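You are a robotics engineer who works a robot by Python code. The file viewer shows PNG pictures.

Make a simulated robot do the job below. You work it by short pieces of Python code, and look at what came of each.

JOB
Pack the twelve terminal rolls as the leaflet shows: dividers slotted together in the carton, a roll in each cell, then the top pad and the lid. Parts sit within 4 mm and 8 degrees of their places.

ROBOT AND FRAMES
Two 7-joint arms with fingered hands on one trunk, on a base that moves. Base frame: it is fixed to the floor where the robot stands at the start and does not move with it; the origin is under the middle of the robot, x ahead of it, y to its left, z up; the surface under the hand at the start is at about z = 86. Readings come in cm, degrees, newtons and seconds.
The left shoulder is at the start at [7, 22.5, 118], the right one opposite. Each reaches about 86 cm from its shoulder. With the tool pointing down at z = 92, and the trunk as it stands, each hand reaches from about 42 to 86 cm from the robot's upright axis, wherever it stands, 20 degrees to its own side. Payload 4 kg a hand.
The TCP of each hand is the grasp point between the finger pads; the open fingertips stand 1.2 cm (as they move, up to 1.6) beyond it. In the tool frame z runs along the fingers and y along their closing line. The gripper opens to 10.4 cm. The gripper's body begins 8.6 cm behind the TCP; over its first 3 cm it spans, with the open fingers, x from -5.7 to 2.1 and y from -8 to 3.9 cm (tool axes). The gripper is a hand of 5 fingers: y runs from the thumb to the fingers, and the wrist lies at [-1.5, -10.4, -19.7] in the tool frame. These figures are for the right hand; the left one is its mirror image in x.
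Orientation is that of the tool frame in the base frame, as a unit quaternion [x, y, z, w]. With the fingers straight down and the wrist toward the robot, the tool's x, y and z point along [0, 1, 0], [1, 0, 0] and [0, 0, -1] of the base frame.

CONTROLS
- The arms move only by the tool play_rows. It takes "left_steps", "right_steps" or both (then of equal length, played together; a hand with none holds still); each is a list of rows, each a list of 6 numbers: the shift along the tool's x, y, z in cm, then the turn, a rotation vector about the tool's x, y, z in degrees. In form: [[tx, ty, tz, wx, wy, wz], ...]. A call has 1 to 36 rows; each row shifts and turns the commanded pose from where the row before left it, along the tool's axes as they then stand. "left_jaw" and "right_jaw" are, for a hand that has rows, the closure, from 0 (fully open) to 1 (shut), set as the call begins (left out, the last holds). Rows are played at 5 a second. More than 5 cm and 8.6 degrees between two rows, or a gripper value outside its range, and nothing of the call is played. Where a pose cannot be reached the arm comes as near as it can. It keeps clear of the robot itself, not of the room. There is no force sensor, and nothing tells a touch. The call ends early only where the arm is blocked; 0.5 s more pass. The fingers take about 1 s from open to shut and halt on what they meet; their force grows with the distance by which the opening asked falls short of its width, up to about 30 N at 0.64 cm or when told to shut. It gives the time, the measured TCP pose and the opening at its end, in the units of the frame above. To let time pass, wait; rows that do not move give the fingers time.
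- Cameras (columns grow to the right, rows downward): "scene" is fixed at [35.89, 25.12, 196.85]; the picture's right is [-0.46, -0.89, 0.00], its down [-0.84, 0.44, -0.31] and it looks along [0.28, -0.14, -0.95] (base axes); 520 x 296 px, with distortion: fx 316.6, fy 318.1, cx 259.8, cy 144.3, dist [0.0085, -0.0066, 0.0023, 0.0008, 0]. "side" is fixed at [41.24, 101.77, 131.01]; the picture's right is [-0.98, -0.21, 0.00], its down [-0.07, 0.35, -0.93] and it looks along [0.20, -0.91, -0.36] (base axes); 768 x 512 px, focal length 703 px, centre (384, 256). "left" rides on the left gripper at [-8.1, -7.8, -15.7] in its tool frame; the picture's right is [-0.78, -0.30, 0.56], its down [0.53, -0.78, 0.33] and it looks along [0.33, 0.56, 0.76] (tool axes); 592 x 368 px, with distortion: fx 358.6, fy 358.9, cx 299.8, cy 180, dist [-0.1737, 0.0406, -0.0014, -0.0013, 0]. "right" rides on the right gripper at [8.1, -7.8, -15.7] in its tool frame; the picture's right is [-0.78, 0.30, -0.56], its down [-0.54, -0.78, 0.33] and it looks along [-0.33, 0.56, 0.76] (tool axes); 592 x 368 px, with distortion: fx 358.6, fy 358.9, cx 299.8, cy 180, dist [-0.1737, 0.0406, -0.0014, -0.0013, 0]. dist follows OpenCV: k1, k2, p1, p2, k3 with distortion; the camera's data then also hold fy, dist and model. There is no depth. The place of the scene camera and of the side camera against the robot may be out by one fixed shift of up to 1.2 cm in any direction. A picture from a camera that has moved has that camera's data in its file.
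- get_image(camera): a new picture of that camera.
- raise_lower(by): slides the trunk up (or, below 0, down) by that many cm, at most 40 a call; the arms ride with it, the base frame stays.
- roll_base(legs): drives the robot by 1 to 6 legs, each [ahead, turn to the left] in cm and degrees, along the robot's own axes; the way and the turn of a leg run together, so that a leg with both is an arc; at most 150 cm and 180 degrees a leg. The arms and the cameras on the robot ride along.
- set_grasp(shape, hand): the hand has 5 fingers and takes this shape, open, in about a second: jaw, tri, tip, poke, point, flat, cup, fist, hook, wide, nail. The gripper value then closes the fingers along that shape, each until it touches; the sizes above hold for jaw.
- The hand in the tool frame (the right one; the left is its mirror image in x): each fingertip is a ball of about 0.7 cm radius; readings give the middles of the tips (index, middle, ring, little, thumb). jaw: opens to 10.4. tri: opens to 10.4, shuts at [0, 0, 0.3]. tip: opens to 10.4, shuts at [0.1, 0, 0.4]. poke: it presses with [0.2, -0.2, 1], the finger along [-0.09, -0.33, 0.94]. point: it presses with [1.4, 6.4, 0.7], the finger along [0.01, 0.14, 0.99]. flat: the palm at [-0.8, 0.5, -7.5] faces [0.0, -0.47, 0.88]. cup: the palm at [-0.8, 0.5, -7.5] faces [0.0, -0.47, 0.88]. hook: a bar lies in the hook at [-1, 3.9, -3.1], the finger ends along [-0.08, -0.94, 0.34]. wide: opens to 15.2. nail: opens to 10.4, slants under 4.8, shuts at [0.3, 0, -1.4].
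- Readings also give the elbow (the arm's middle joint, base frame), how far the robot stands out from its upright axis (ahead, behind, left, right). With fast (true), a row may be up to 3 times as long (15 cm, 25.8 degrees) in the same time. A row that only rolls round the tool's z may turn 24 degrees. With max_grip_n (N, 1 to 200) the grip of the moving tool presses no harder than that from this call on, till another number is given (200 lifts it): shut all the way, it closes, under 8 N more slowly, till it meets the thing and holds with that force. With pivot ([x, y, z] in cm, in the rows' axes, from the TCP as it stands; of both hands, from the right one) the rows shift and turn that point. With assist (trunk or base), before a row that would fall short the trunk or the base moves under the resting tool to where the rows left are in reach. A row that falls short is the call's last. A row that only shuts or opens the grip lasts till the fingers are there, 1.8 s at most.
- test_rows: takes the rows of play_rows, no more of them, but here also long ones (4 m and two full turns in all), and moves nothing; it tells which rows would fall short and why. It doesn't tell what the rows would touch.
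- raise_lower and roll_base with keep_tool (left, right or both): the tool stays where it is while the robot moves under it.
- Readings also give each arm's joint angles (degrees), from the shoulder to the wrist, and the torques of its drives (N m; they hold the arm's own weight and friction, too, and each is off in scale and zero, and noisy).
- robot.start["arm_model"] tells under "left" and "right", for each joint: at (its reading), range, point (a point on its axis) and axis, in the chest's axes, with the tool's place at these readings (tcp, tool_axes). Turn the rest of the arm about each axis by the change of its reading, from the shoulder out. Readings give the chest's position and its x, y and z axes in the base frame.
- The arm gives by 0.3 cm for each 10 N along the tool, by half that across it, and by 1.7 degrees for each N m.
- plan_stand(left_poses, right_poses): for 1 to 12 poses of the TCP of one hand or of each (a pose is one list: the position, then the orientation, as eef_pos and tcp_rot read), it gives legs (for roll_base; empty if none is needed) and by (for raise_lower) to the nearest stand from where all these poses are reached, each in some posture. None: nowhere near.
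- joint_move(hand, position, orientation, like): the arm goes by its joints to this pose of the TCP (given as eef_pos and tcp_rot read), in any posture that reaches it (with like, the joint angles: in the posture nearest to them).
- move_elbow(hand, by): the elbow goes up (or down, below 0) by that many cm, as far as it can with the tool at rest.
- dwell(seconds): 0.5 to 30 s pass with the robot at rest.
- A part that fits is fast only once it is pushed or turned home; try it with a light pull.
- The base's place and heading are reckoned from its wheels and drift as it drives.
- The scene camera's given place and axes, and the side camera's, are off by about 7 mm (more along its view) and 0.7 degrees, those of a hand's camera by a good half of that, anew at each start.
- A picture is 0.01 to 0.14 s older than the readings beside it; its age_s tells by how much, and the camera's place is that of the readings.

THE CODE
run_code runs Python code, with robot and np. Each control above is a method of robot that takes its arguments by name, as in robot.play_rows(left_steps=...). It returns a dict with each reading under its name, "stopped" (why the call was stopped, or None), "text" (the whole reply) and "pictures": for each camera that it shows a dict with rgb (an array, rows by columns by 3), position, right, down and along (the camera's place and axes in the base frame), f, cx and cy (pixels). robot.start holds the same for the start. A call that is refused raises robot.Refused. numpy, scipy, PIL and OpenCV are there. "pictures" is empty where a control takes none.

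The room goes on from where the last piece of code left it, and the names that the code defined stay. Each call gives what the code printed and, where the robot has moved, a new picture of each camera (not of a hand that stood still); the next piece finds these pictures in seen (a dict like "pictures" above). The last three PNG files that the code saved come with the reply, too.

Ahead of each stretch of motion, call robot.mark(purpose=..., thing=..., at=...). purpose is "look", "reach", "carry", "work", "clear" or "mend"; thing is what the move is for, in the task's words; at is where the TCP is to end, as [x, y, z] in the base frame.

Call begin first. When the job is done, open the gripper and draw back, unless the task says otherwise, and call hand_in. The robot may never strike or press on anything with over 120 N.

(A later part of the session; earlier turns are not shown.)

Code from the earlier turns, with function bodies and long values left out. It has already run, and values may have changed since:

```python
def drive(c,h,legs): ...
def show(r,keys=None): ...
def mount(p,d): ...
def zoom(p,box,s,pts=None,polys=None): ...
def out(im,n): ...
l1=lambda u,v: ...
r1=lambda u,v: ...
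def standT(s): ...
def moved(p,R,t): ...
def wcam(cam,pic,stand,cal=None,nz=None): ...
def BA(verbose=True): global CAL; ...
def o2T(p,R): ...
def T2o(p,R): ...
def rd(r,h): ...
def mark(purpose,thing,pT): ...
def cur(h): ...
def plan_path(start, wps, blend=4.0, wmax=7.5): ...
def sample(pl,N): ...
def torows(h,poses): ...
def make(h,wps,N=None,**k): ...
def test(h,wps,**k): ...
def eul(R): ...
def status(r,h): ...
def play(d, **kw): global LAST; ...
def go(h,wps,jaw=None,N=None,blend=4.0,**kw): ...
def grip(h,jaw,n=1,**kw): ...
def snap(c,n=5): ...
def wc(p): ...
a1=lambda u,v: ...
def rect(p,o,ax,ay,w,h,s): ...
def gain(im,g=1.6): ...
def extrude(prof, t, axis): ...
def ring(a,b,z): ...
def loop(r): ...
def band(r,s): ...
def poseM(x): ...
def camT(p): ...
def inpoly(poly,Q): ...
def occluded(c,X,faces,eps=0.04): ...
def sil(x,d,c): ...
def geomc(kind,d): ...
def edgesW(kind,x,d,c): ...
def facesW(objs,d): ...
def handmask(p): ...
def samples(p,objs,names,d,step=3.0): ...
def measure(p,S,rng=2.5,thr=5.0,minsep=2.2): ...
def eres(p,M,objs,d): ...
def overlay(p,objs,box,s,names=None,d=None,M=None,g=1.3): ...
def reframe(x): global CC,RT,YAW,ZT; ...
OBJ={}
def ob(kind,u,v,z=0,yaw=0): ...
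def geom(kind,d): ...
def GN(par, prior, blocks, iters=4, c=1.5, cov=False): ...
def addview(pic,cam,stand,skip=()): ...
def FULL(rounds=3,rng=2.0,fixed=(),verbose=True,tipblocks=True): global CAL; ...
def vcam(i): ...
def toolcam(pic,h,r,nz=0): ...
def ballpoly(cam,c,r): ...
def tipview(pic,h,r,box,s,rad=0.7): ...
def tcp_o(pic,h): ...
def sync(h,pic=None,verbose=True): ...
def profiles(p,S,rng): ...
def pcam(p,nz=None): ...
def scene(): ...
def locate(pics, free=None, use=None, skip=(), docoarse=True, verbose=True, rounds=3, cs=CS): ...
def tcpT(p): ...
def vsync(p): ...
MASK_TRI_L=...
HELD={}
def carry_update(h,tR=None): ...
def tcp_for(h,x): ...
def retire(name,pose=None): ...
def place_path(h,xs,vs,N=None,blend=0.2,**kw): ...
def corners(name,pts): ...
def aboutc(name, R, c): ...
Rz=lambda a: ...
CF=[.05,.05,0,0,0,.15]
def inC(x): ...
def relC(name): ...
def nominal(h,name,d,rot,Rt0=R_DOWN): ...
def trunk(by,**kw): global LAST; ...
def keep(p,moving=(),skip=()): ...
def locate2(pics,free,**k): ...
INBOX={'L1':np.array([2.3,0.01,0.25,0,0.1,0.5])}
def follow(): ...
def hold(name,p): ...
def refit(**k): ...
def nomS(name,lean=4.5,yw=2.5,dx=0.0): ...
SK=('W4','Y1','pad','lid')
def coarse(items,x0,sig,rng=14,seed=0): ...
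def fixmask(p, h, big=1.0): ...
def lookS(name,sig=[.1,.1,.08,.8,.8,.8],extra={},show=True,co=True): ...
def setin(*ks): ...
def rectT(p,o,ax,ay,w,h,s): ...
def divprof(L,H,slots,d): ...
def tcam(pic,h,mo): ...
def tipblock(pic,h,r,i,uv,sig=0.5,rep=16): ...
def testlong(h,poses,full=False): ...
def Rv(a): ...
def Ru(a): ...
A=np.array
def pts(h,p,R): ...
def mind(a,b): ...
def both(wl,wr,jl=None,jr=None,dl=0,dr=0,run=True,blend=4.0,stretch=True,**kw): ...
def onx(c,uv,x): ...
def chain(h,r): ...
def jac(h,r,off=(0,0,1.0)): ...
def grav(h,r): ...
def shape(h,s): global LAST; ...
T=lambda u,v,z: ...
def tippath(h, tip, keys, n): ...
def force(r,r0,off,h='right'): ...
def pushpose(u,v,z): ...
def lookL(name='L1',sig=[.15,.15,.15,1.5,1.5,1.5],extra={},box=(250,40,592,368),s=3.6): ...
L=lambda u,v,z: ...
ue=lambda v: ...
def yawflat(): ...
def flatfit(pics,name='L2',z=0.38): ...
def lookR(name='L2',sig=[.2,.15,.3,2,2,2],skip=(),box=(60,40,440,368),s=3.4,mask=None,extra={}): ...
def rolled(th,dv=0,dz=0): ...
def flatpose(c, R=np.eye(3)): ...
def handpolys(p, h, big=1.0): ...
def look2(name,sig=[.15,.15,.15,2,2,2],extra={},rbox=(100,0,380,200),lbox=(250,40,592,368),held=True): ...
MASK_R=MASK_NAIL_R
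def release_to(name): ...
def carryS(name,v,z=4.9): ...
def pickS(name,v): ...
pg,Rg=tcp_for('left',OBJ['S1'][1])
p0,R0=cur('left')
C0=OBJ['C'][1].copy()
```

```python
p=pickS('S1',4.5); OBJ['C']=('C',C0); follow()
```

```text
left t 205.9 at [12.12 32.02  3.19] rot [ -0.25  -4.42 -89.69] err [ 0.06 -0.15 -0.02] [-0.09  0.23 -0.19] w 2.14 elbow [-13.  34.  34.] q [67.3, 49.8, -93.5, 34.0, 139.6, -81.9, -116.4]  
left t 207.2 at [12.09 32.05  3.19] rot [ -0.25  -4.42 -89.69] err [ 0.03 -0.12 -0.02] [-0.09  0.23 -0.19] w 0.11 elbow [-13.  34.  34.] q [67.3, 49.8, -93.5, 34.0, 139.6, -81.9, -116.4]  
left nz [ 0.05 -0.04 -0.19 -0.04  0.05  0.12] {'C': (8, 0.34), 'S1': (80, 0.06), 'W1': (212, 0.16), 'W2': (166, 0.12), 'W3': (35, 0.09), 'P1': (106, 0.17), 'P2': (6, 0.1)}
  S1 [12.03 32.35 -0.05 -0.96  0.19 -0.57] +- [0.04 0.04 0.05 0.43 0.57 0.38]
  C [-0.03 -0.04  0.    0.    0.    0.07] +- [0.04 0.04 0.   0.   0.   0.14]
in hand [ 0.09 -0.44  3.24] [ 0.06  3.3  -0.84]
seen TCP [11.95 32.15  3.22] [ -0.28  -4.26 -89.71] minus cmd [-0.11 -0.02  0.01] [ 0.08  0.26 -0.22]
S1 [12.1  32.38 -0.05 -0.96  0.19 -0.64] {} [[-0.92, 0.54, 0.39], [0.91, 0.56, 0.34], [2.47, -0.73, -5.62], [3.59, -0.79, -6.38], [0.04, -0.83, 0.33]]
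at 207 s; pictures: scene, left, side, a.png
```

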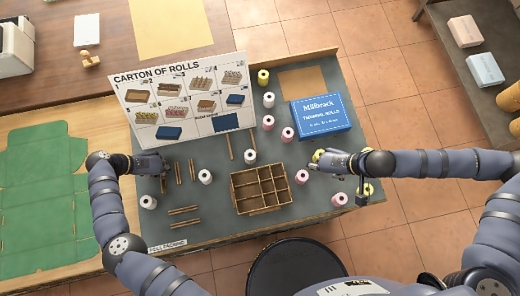

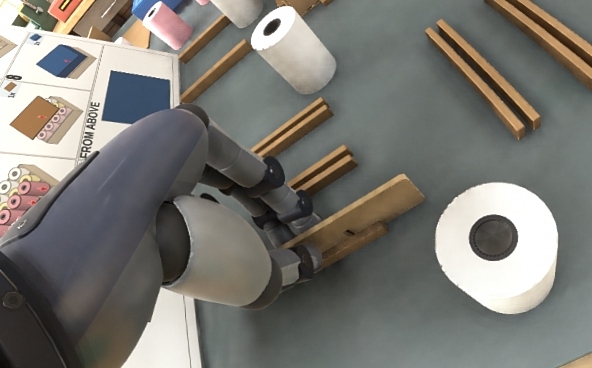

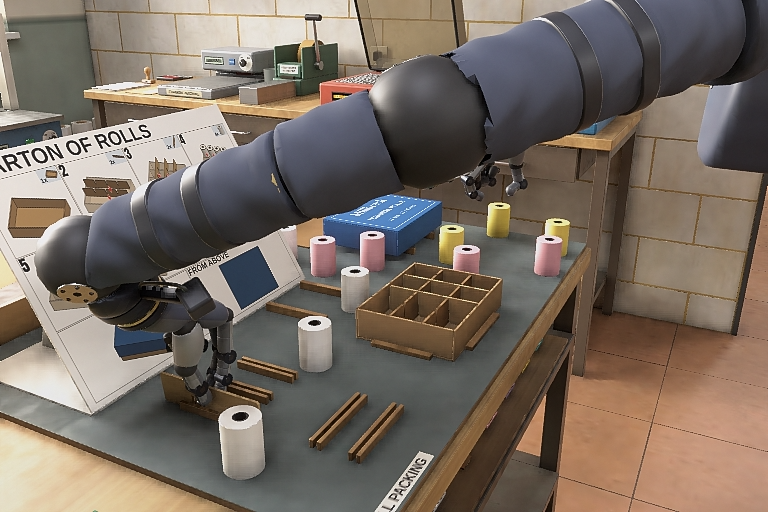

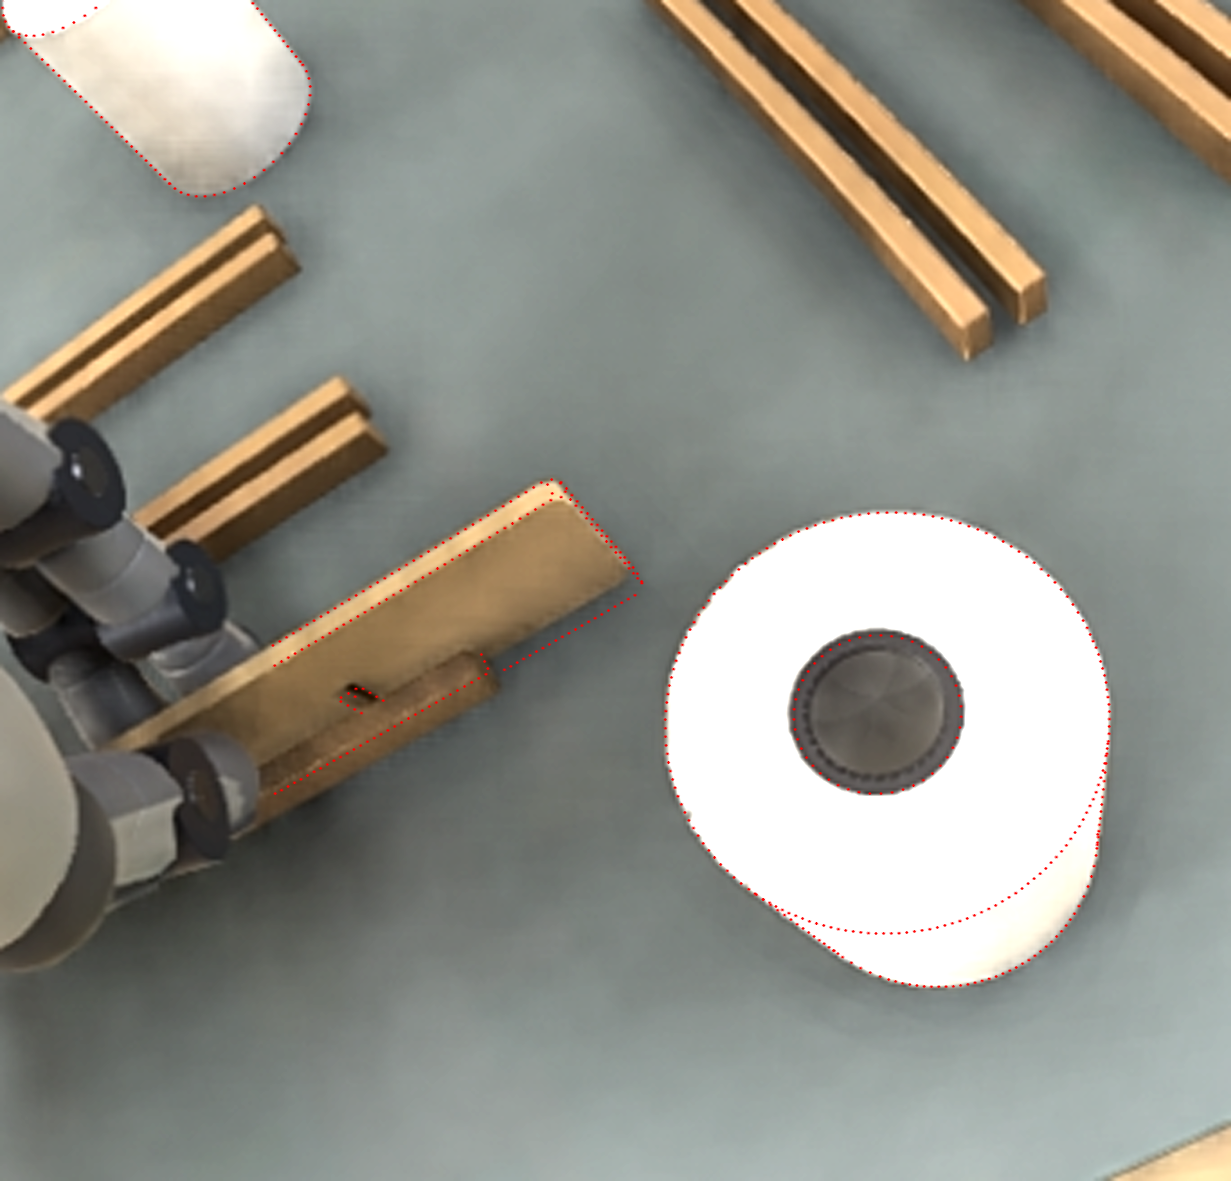

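```python
nomS('S1',lean=4.0,yw=-1.8); HELD['left']=('S1',A([0.08,-0.42,3.2]),HELD['left'][2])
carryS('S1',4.52)
p,r=look2('S1',sig=[.2,.2,.15,3,2,3],rbox=(100,0,380,200))
```

```text
left t 210.8 at [0.2  4.34 7.97] rot [  0.12  -4.14 -88.19] err [ 0.31  0.   -0.15] [-0.13 -0.19 -0.09] w 0.05 elbow [-16.  38.  39.] q [78.2, 60.3, -105.0, 109.8, 110.5, -37.9, -55.5]  
left nz [ 0.12 -0.03 -0.04  0.01 -0.1  -0.05] {'C': (464, 0.13), 'L1': (110, 0.25), 'L2': (199, 0.11), 'S1': (124, 0.11), 'S2': (118, 0.16), 'S3': (78, 0.06), 'W3': (29, 0.15), 'P3': (128, 0.15), 'Y2': (136, 0.14), 'P4': (9, 0.1), 'Y4': (30, 0.17)}
right nz [-0.02 -0.06 -0.02 -0.16  0.01  0.02] {'C': (279, 0.15), 'L1': (112, 0.16), 'L2': (107, 0.1), 'S1': (18, 0.05), 'S2': (144, 0.11), 'S3': (125, 0.1), 'W3': (129, 0.3), 'P3': (140, 0.14), 'Y2': (20, 0.12), 'P4': (86, 0.28)}
  S1 [ 0.2   4.54  4.77  1.39 -0.96 -0.39] +- [0.04 0.02 0.05 0.24 0.54 0.33]
  C [-0.02  0.02  0.    0.    0.    0.15] +- [0.   0.01 0.   0.   0.   0.03]
in hand [ 0.21 -0.51  3.2 ] [ 0.68  5.46 -2.35]
seen TCP [-0.01  4.25  8.  ] [  0.22  -4.09 -88.09] minus cmd [ 0.1  -0.09 -0.12] [-0.08 -0.28  0.03]
seen TCP [ -1.57 -20.04  12.12] [-0.02  0.27 58.  ] minus cmd [0.01 0.01 0.  ] [-0.07  0.01 -0.04]
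S1 [ 0.23  4.52  4.77  1.39 -0.96 -0.54] {} [[-0.91, 0.35, 0.45], [0.86, 0.43, 0.33], [2.64, -0.39, -6.51], [3.79, -0.45, -7.07], [0.04, -0.83, 0.33]]
at 211 s; pictures: scene, left, side, a.png, b.png
```

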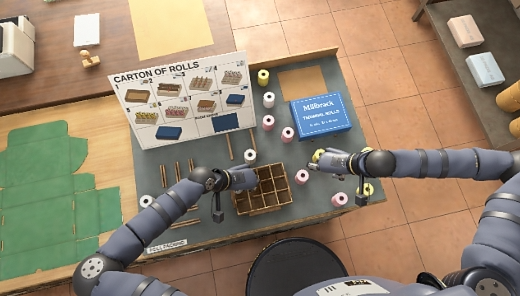

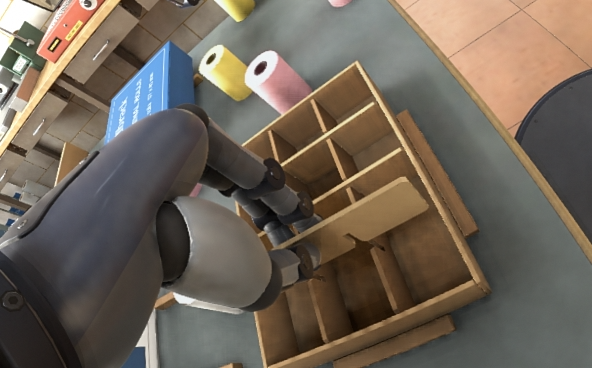

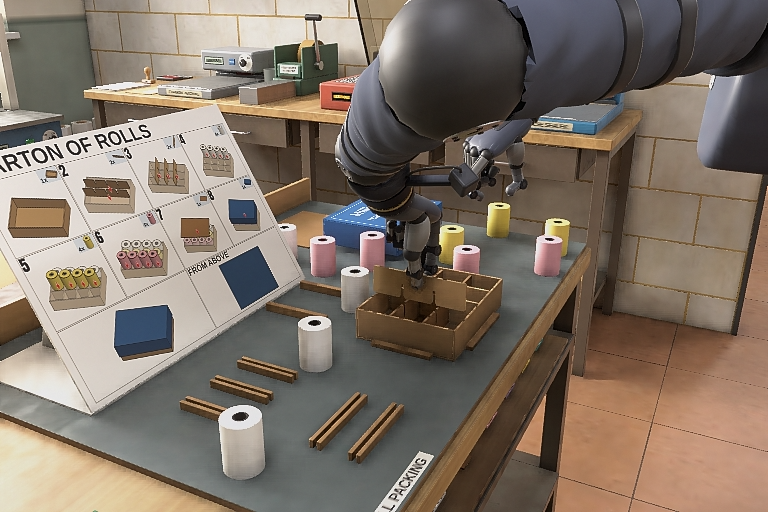

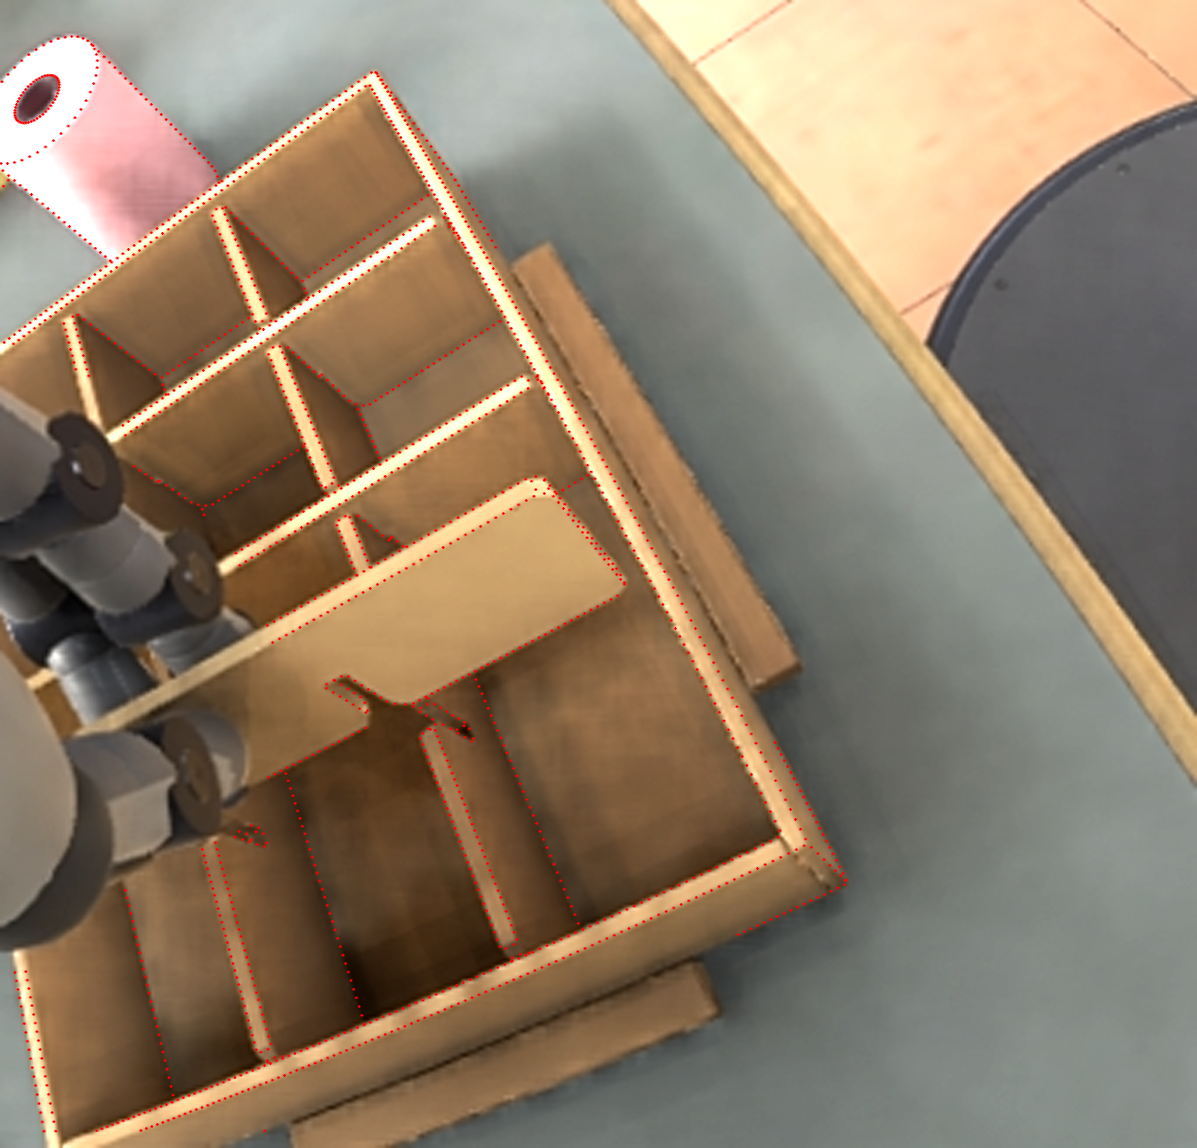

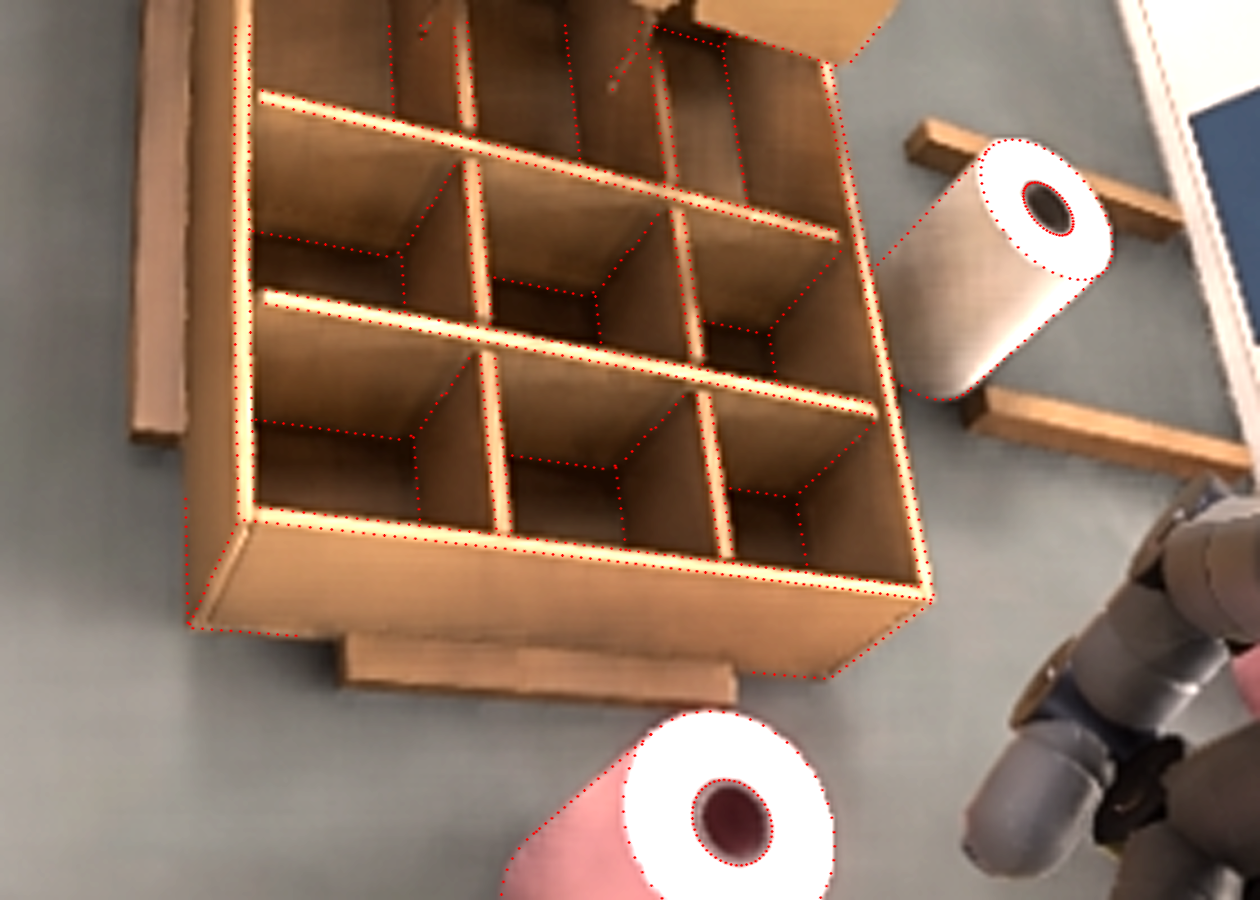

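```python
s=snap('side'); fixmask(s,'left')
LX={'L1':[.05,.05,0.02,0.1,.5,.3],'L2':[.05,.05,0.02,0.1,.5,.3],'S3':[.05,.05,.02,.5,.1,.3],'S2':[.05,.05,.02,.5,.1,.3]}
locate2([p,r,s],free={'S1':[.1]*3+[.8]*3,'C':CF,**LX},skip=SK); setin('L1','L2','S3','S2'); print(INBOX); hold('S1',p); vsync(p); print(relC('S1'))
place_path('left',[inC([-0.03,4.52,4.45,0,0,0.05])],[0.3],N=2)
def look3(name,sig=[.1,.1,.1,1,1,1],extra={}):
    p=snap('left',6); p['mask']=MASK_TRI_L; r=snap('right',6); r['mask']=MASK_R+handpolys(r,'left',1.15); s=snap('side'); fixmask(s,'left')
    locate2([p,r,s],free={name:sig,'C':CF,**extra},skip=SK); hold(name,p); vsync(p); vsync(r); print(name,relC(name)); follow()
    out(overlay(pcam(p),scene(),(250,40,592,368),3.5),'a.png'); out(overlay(pcam(r),scene(),(100,0,380,200),4.5),'b.png'); return p,r
p,r=look3('S1')
```

```text
left nz [ 0.05 -0.05 -0.05 -0.02 -0.01  0.01] {'C': (464, 0.11), 'L1': (110, 0.08), 'L2': (201, 0.09), 'S1': (124, 0.13), 'S2': (117, 0.09), 'S3': (78, 0.06), 'W3': (29, 0.09), 'P3': (128, 0.15), 'Y2': (136, 0.14), 'P4': (9, 0.07), 'Y4': (30, 0.14)}
right nz [-0.04 -0.02  0.01 -0.13  0.04  0.1 ] {'C': (278, 0.13), 'L1': (113, 0.1), 'L2': (107, 0.09), 'S1': (18, 0.08), 'S2': (145, 0.1), 'S3': (134, 0.08), 'W3': (128, 0.19), 'P3': (140, 0.18), 'Y2': (20, 0.14), 'P4': (85, 0.26)}
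side nz [0. 0. 0. 0. 0. 0.] {'C': (59, 0.24), 'L1': (6, 0.06), 'L2': (7, 0.19), 'S1': (40, 0.13), 'S3': (17, 0.43)}
  S1 [ 0.21  4.53  4.82  1.4  -0.54 -0.67] +- [0.02 0.02 0.03 0.18 0.31 0.2 ]
  C [0.01 0.   0.   0.   0.   0.08] +- [0.01 0.01 0.   0.   0.   0.04]
  L1 [ 2.29 -0.06  0.25  0.03  0.21 -0.  ] +- [0.02 0.02 0.02 0.09 0.2  0.07]
  L2 [-2.3  -0.06  0.25  0.06  0.3   0.3 ] +- [0.01 0.02 0.02 0.09 0.16 0.05]
  S3 [-0.05 -0.07  0.27  0.28  0.03  0.01] +- [0.03 0.02 0.01 0.27 0.08 0.12]
  S2 [ 0.04 -4.62  0.27  0.43 -0.01 -0.01] +- [0.02 0.02 0.01 0.22 0.08 0.1 ]
{'L1': array([ 2.28, -0.07,  0.25,  0.03,  0.21, -0.08]), 'L2': array([-2.31, -0.06,  0.25,  0.06,  0.3 ,  0.22]), 'S3': array([-0.06, -0.08,  0.27,  0.28,  0.03, -0.07]), 'S2': array([ 0.03, -4.63,  0.27,  0.43, -0.01, -0.09])}
in hand [ 0.19 -0.52  3.19] [ 0.28  5.39 -2.56]
seen TCP [0.01 4.23 8.04] [  0.19  -4.   -88.14] minus cmd [ 0.03 -0.01  0.04] [ 0.09  0.03 -0.06]
[ 0.2   4.53  4.82  1.4  -0.54 -0.75]
left t 211.6 at [0.02 4.4  7.57] rot [ -0.02  -5.31 -87.28] err [ 0.21  0.1  -0.1 ] [ 0.09 -0.38  0.05] w 0.05 elbow [-17.  39.  38.] q [76.7, 61.0, -104.4, 109.4, 112.0, -36.8, -57.2]  
left nz [-0.03 -0.02 -0.03  0.02 -0.09  0.  ] {'C': (463, 0.13), 'L1': (101, 0.08), 'L2': (205, 0.08), 'S1': (125, 0.13), 'S2': (113, 0.1), 'S3': (78, 0.05), 'W3': (26, 0.06), 'P3': (124, 0.13), 'Y2': (134, 0.15), 'P4': (11, 0.16), 'Y4': (30, 0.16)}
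right nz [-0.04 -0.02  0.01 -0.13  0.03  0.11] {'C': (274, 0.11), 'L1': (110, 0.1), 'L2': (107, 0.09), 'S1': (15, 0.11), 'S2': (146, 0.09), 'S3': (130, 0.09), 'W3': (131, 0.17), 'P3': (140, 0.2), 'Y2': (20, 0.11), 'P4': (85, 0.31)}
side nz [0. 0. 0. 0. 0. 0.] {'C': (58, 0.25), 'S1': (40, 0.08)}
  S1 [ 0.06  4.57  4.44  0.09 -0.15  0.19] +- [0.02 0.02 0.03 0.18 0.32 0.21]
  C [0.01 0.   0.   0.   0.   0.06] +- [0.   0.01 0.   0.   0.   0.03]
in hand [ 0.18 -0.53  3.17] [ 0.19  5.37 -2.55]
seen TCP [-0.1   4.33  7.65] [ -0.15  -5.28 -87.26] minus cmd [ 0.09  0.03 -0.03] [ 0.11 -0.25  0.05]
seen TCP [ -1.58 -20.04  12.1 ] [ 0.01  0.2  57.97] minus cmd [-0.    0.01 -0.03] [ 0.07 -0.01 -0.04]
S1 [ 0.06  4.57  4.44  0.09 -0.15  0.13]
at 212 s; pictures: scene, left, side, a.png, b.png
```

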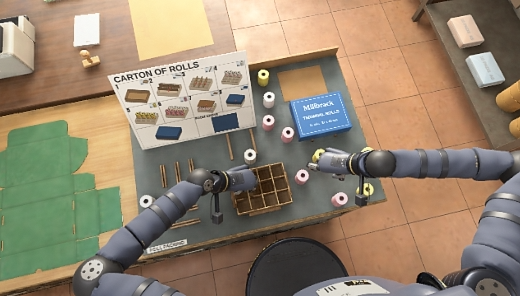

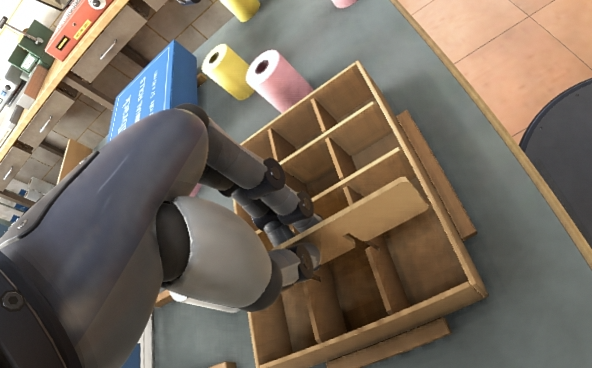

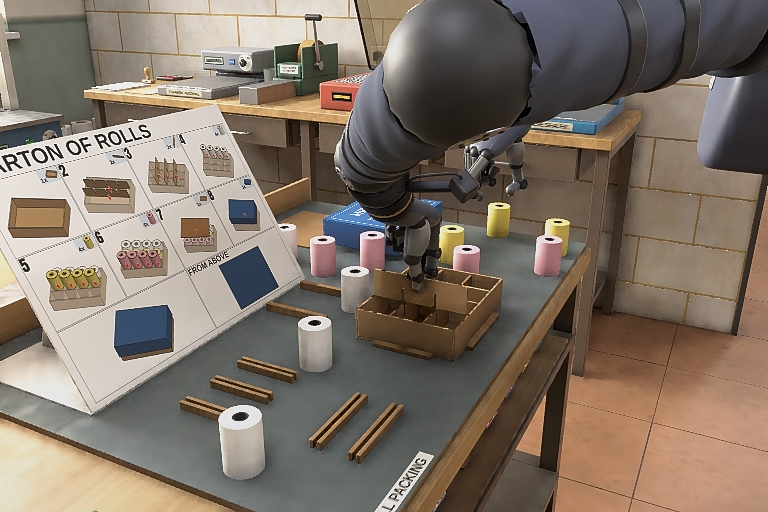

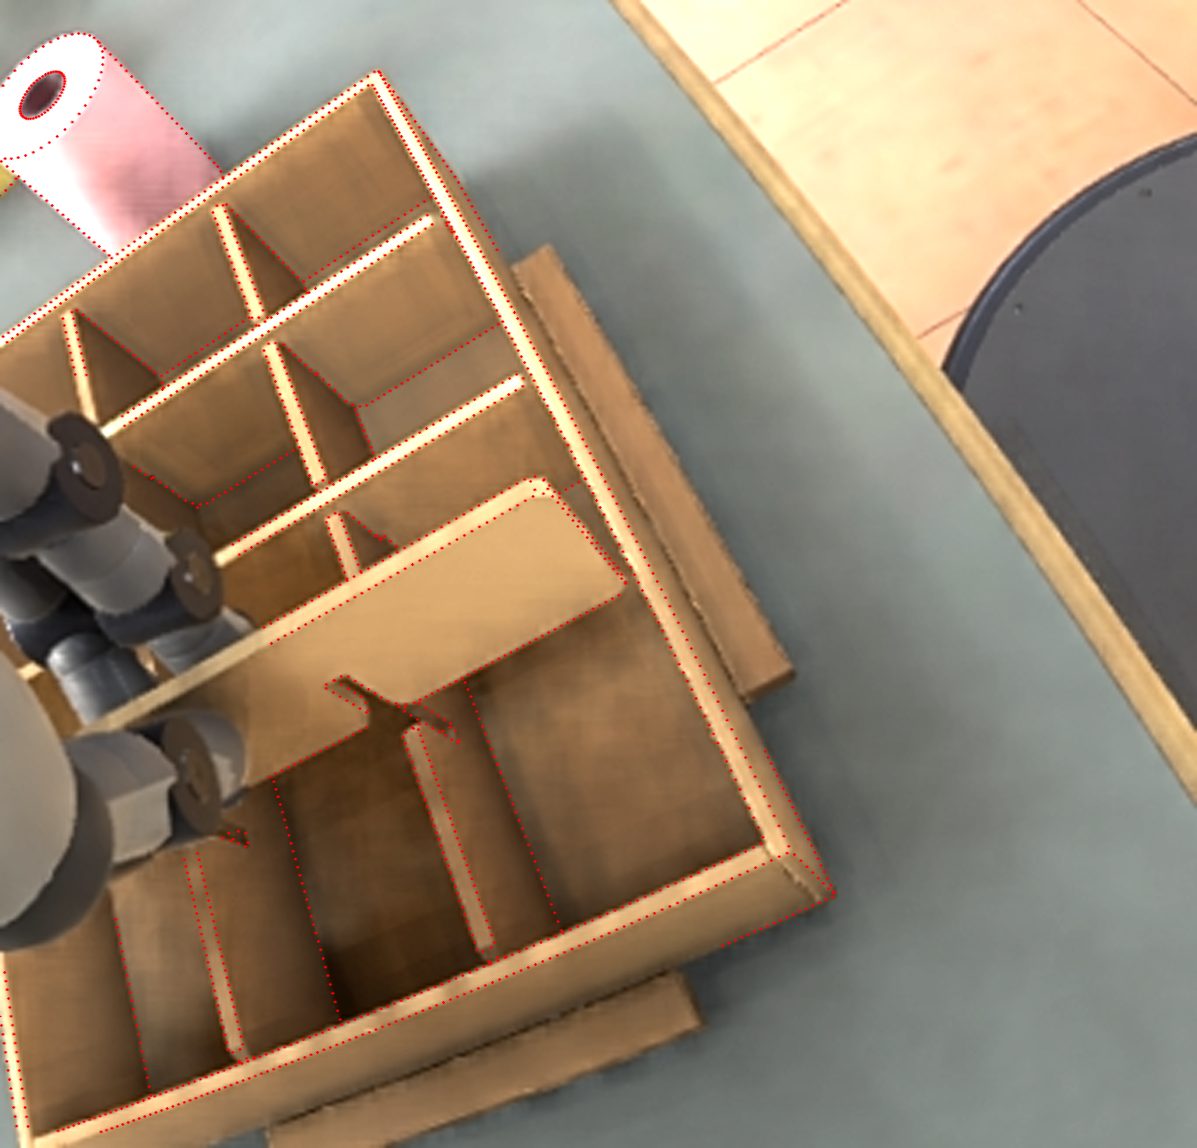

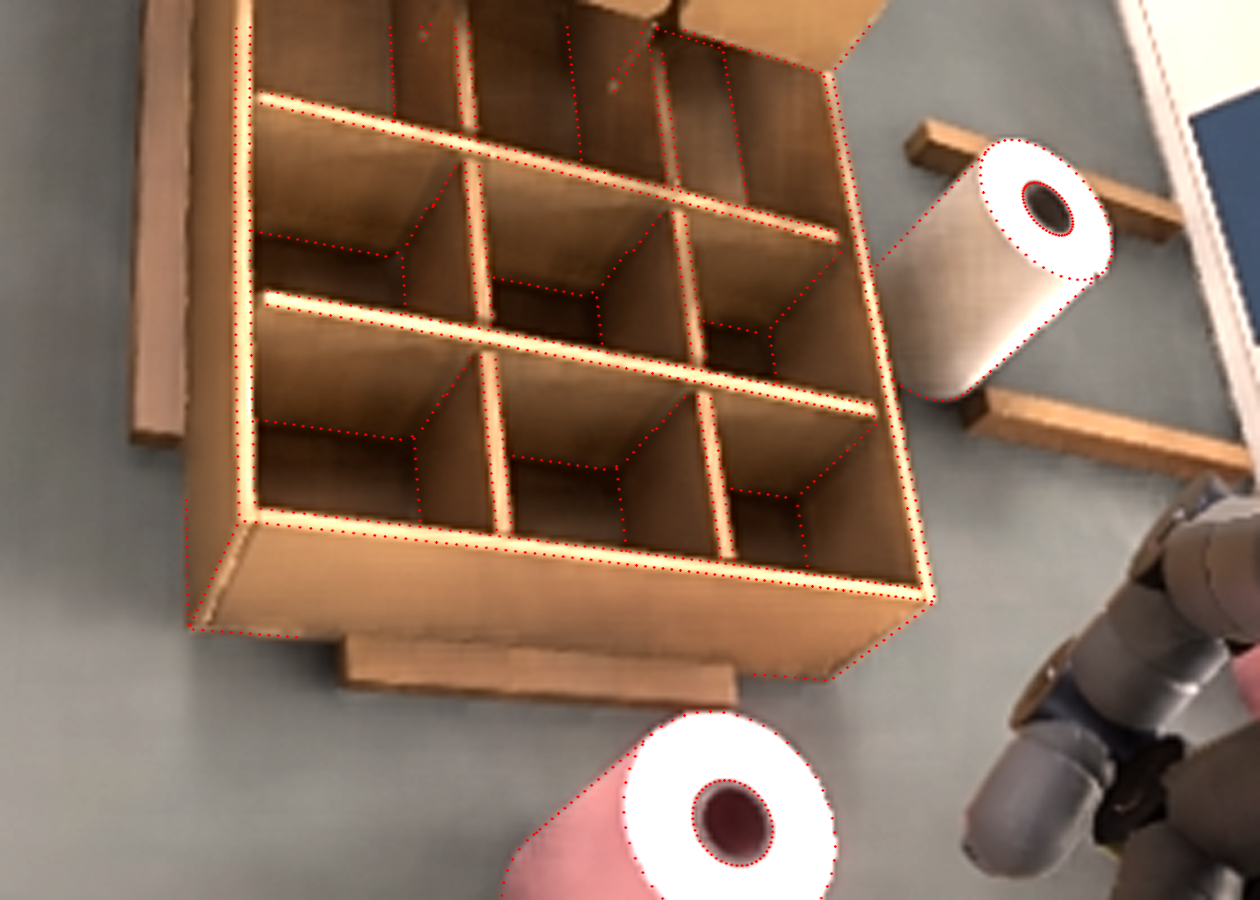

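```python
place_path('left',[inC([-0.01,4.52,4.15,0,0,0.0]),inC([-0.01,4.52,3.6,0,0,0.0]),inC([-0.01,4.52,2.35,0,0,0.0])],[0.25,0.3,0.45])
p,r=look3('S1',sig=[.1,.1,.15,1,1,1])
```

```text
left t 213.4 at [-0.05  4.22  5.8 ] rot [ -0.56  -5.71 -87.14] err [ 0.12 -0.07  0.24] [-0.36  0.24  0.21] w 0.1 elbow [-16.  38.  38.] q [75.5, 59.7, -106.0, 107.4, 114.0, -34.8, -60.4]  
left nz [ 0.06 -0.07 -0.02 -0.    0.09  0.1 ] {'C': (486, 0.12), 'L1': (88, 0.09), 'L2': (214, 0.08), 'S1': (101, 0.15), 'S2': (112, 0.08), 'S3': (78, 0.07), 'W3': (24, 0.1), 'P3': (124, 0.21), 'Y2': (134, 0.17), 'Y4': (22, 0.23)}
right nz [-0.02 -0.    0.02 -0.12  0.03  0.2 ] {'C': (264, 0.11), 'L1': (104, 0.21), 'L2': (109, 0.13), 'S1': (24, 0.25), 'S2': (143, 0.11), 'S3': (130, 0.11), 'W3': (131, 0.12), 'P3': (141, 0.21), 'Y2': (19, 0.1), 'P4': (85, 0.38)}
side nz [0. 0. 0. 0. 0. 0.] {'C': (56, 0.42), 'S1': (20, 0.39)}
  S1 [-0.03  4.29  2.48  2.29  3.25  2.52] +- [0.03 0.02 0.03 0.23 0.39 0.25]
  C [0.01 0.01 0.   0.   0.   0.02] +- [0.   0.01 0.   0.   0.   0.03]
in hand [ 0.08 -0.4   3.3 ] [-2.71  8.02 -0.  ]
seen TCP [-0.08  4.22  5.8 ] [ -0.5   -5.66 -87.29] minus cmd [ 0.08 -0.07  0.24] [-0.31  0.18  0.07]
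seen TCP [ -1.57 -20.07  12.04] [ 0.08  0.16 57.9 ] minus cmd [ 0.   -0.03 -0.06] [ 0.08  0.03 -0.07]
S1 [-0.04  4.28  2.48  2.29  3.25  2.5 ]
at 213 s; pictures: scene, left, side, a.png, b.png
```

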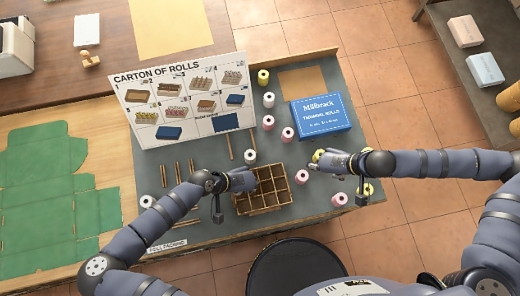

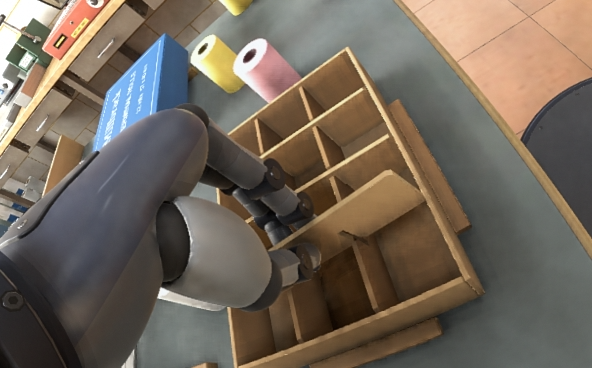

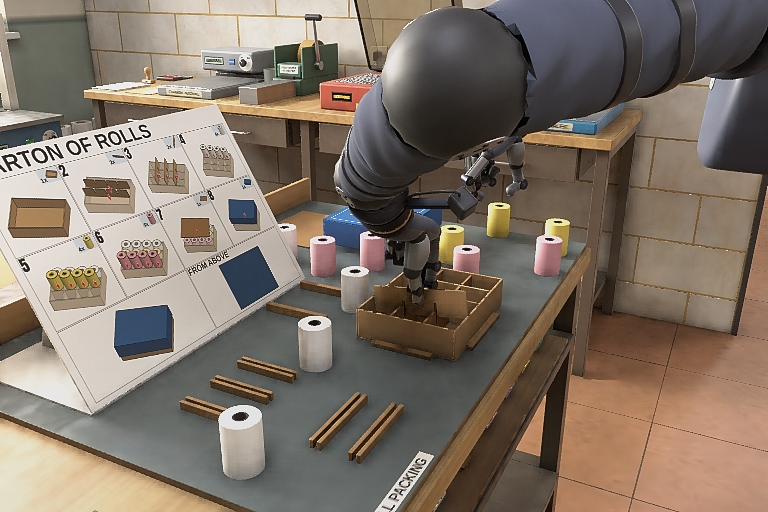

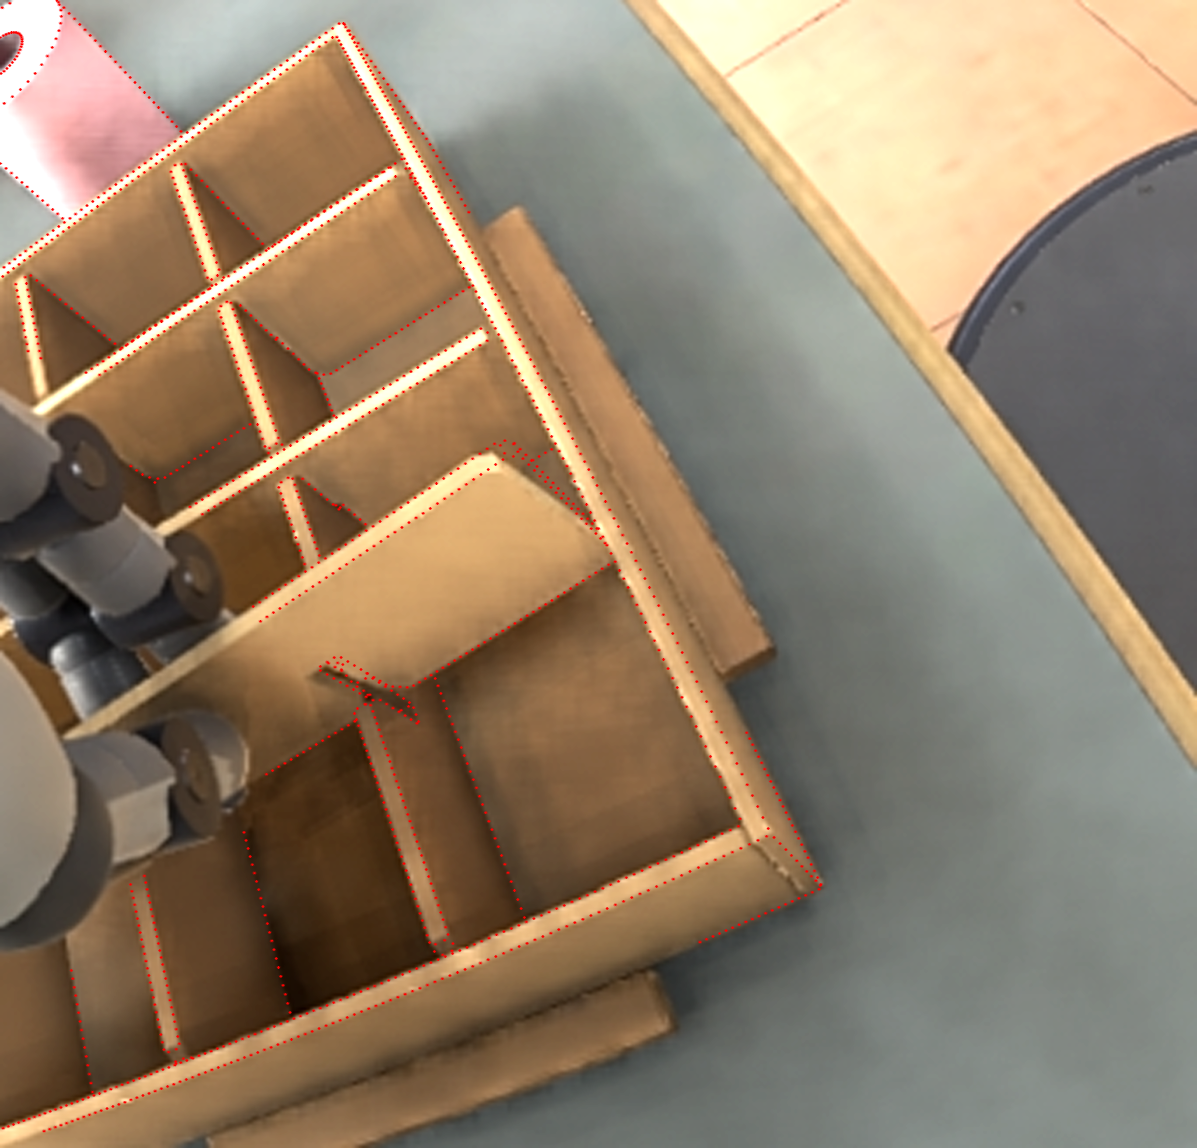

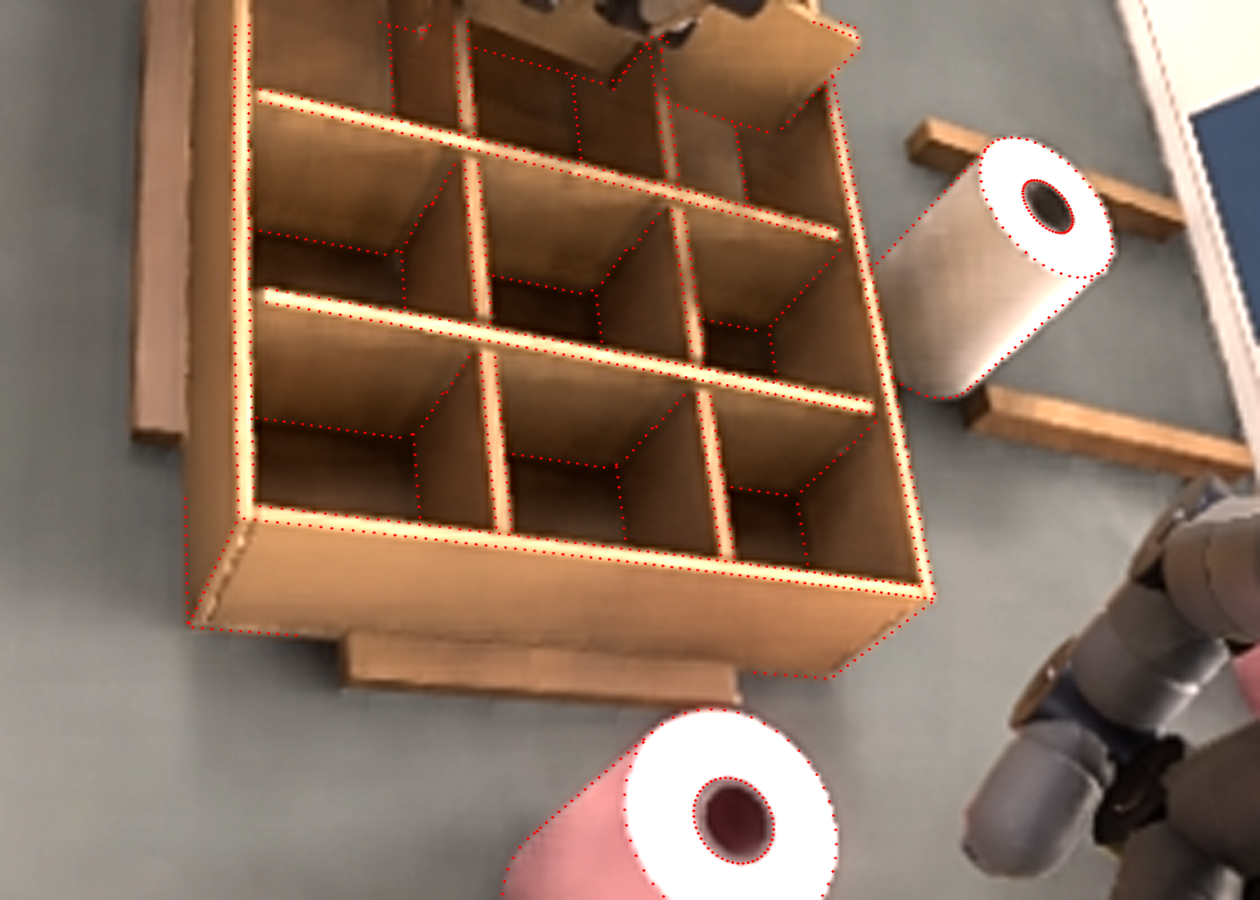

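```python
s=snap('side',6); fixmask(s,'left')
OBJ['S1']=('S',inC([-0.1,4.5,3.0,2,8,0]))
locate2([p,r,s],free={'S1':[.3,.2,.3,3,4,2],'C':CF},skip=SK); print(relC('S1'))
locate([p,r,s],free={'S1':[.1,.1,.1,2,2,2],'C':CF,**LX},skip=SK,docoarse=False); print(relC('S1'))
out(overlay(pcam(p),scene(),(270,130,470,300),7),'a.png'); out(overlay(pcam(r),scene(),(130,0,330,70),7),'b.png'); out(overlay(pcam(s),scene(),(350,250,510,350),9,names=['S1','C','L1','L2']),'c.png')
```

```text
left nz [ 0.06 -0.06 -0.02  0.01  0.1   0.11] {'C': (491, 0.11), 'L1': (88, 0.1), 'L2': (214, 0.08), 'S1': (130, 0.1), 'S2': (114, 0.07), 'S3': (80, 0.06), 'W3': (24, 0.12), 'P3': (124, 0.18), 'Y2': (134, 0.17), 'Y4': (22, 0.24)}
right nz [-0.02 -0.01  0.02 -0.13  0.02  0.2 ] {'C': (264, 0.11), 'L1': (103, 0.18), 'L2': (108, 0.1), 'S1': (32, 0.09), 'S2': (143, 0.11), 'S3': (130, 0.11), 'W3': (130, 0.12), 'P3': (141, 0.2), 'Y2': (19, 0.09), 'P4': (85, 0.38)}
side nz [0. 0. 0. 0. 0. 0.] {'C': (56, 0.44), 'S1': (24, 0.19)}
  S1 [-0.2   4.48  2.88  0.1   8.07 -0.24] +- [0.02 0.01 0.02 0.19 0.28 0.2 ]
  C [0.01 0.01 0.   0.   0.   0.01] +- [0.   0.01 0.   0.   0.   0.03]
[-0.21  4.47  2.88  0.1   8.07 -0.25]
left nz [ 0.11 -0.09 -0.03 -0.03  0.04  0.06] {'C': (489, 0.12), 'L1': (88, 0.08), 'L2': (215, 0.08), 'S1': (130, 0.09), 'S2': (113, 0.08), 'S3': (80, 0.06), 'W3': (24, 0.09), 'P3': (123, 0.12), 'Y2': (134, 0.17), 'Y4': (22, 0.19)}
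right nz [-0.02 -0.02 -0.01 -0.13  0.01  0.15] {'C': (263, 0.11), 'L1': (102, 0.13), 'L2': (108, 0.11), 'S1': (33, 0.09), 'S2': (143, 0.1), 'S3': (129, 0.1), 'W3': (131, 0.15), 'P3': (140, 0.17), 'Y2': (19, 0.09), 'P4': (85, 0.32)}
side nz [0. 0. 0. 0. 0. 0.] {'C': (56, 0.33), 'L1': (7, 0.22), 'L2': (8, 0.06), 'S1': (23, 0.22), 'S2': (1, 0.53), 'S3': (4, 0.38)}
  S1 [-0.24  4.48  2.88  0.07  8.02 -0.15] +- [0.02 0.01 0.02 0.19 0.26 0.19]
  C [-0.02  0.01  0.    0.    0.    0.08] +- [0.01 0.01 0.   0.   0.   0.04]
  L1 [ 2.26 -0.04  0.25  0.02 -0.    0.  ] +- [0.02 0.02 0.02 0.09 0.23 0.07]
  L2 [-2.33 -0.06  0.25  0.06  0.19  0.32] +- [0.01 0.02 0.02 0.09 0.15 0.05]
  S3 [-0.07 -0.07  0.27  0.26  0.03 -0.01] +- [0.02 0.02 0.01 0.27 0.08 0.12]
  S2 [ 0.02 -4.61  0.27  0.44 -0.02 -0.01] +- [0.02 0.02 0.01 0.21 0.08 0.1 ]
[-0.21  4.47  2.88  0.08  8.02 -0.22]
at 213 s; pictures: a.png, b.png, c.png
```

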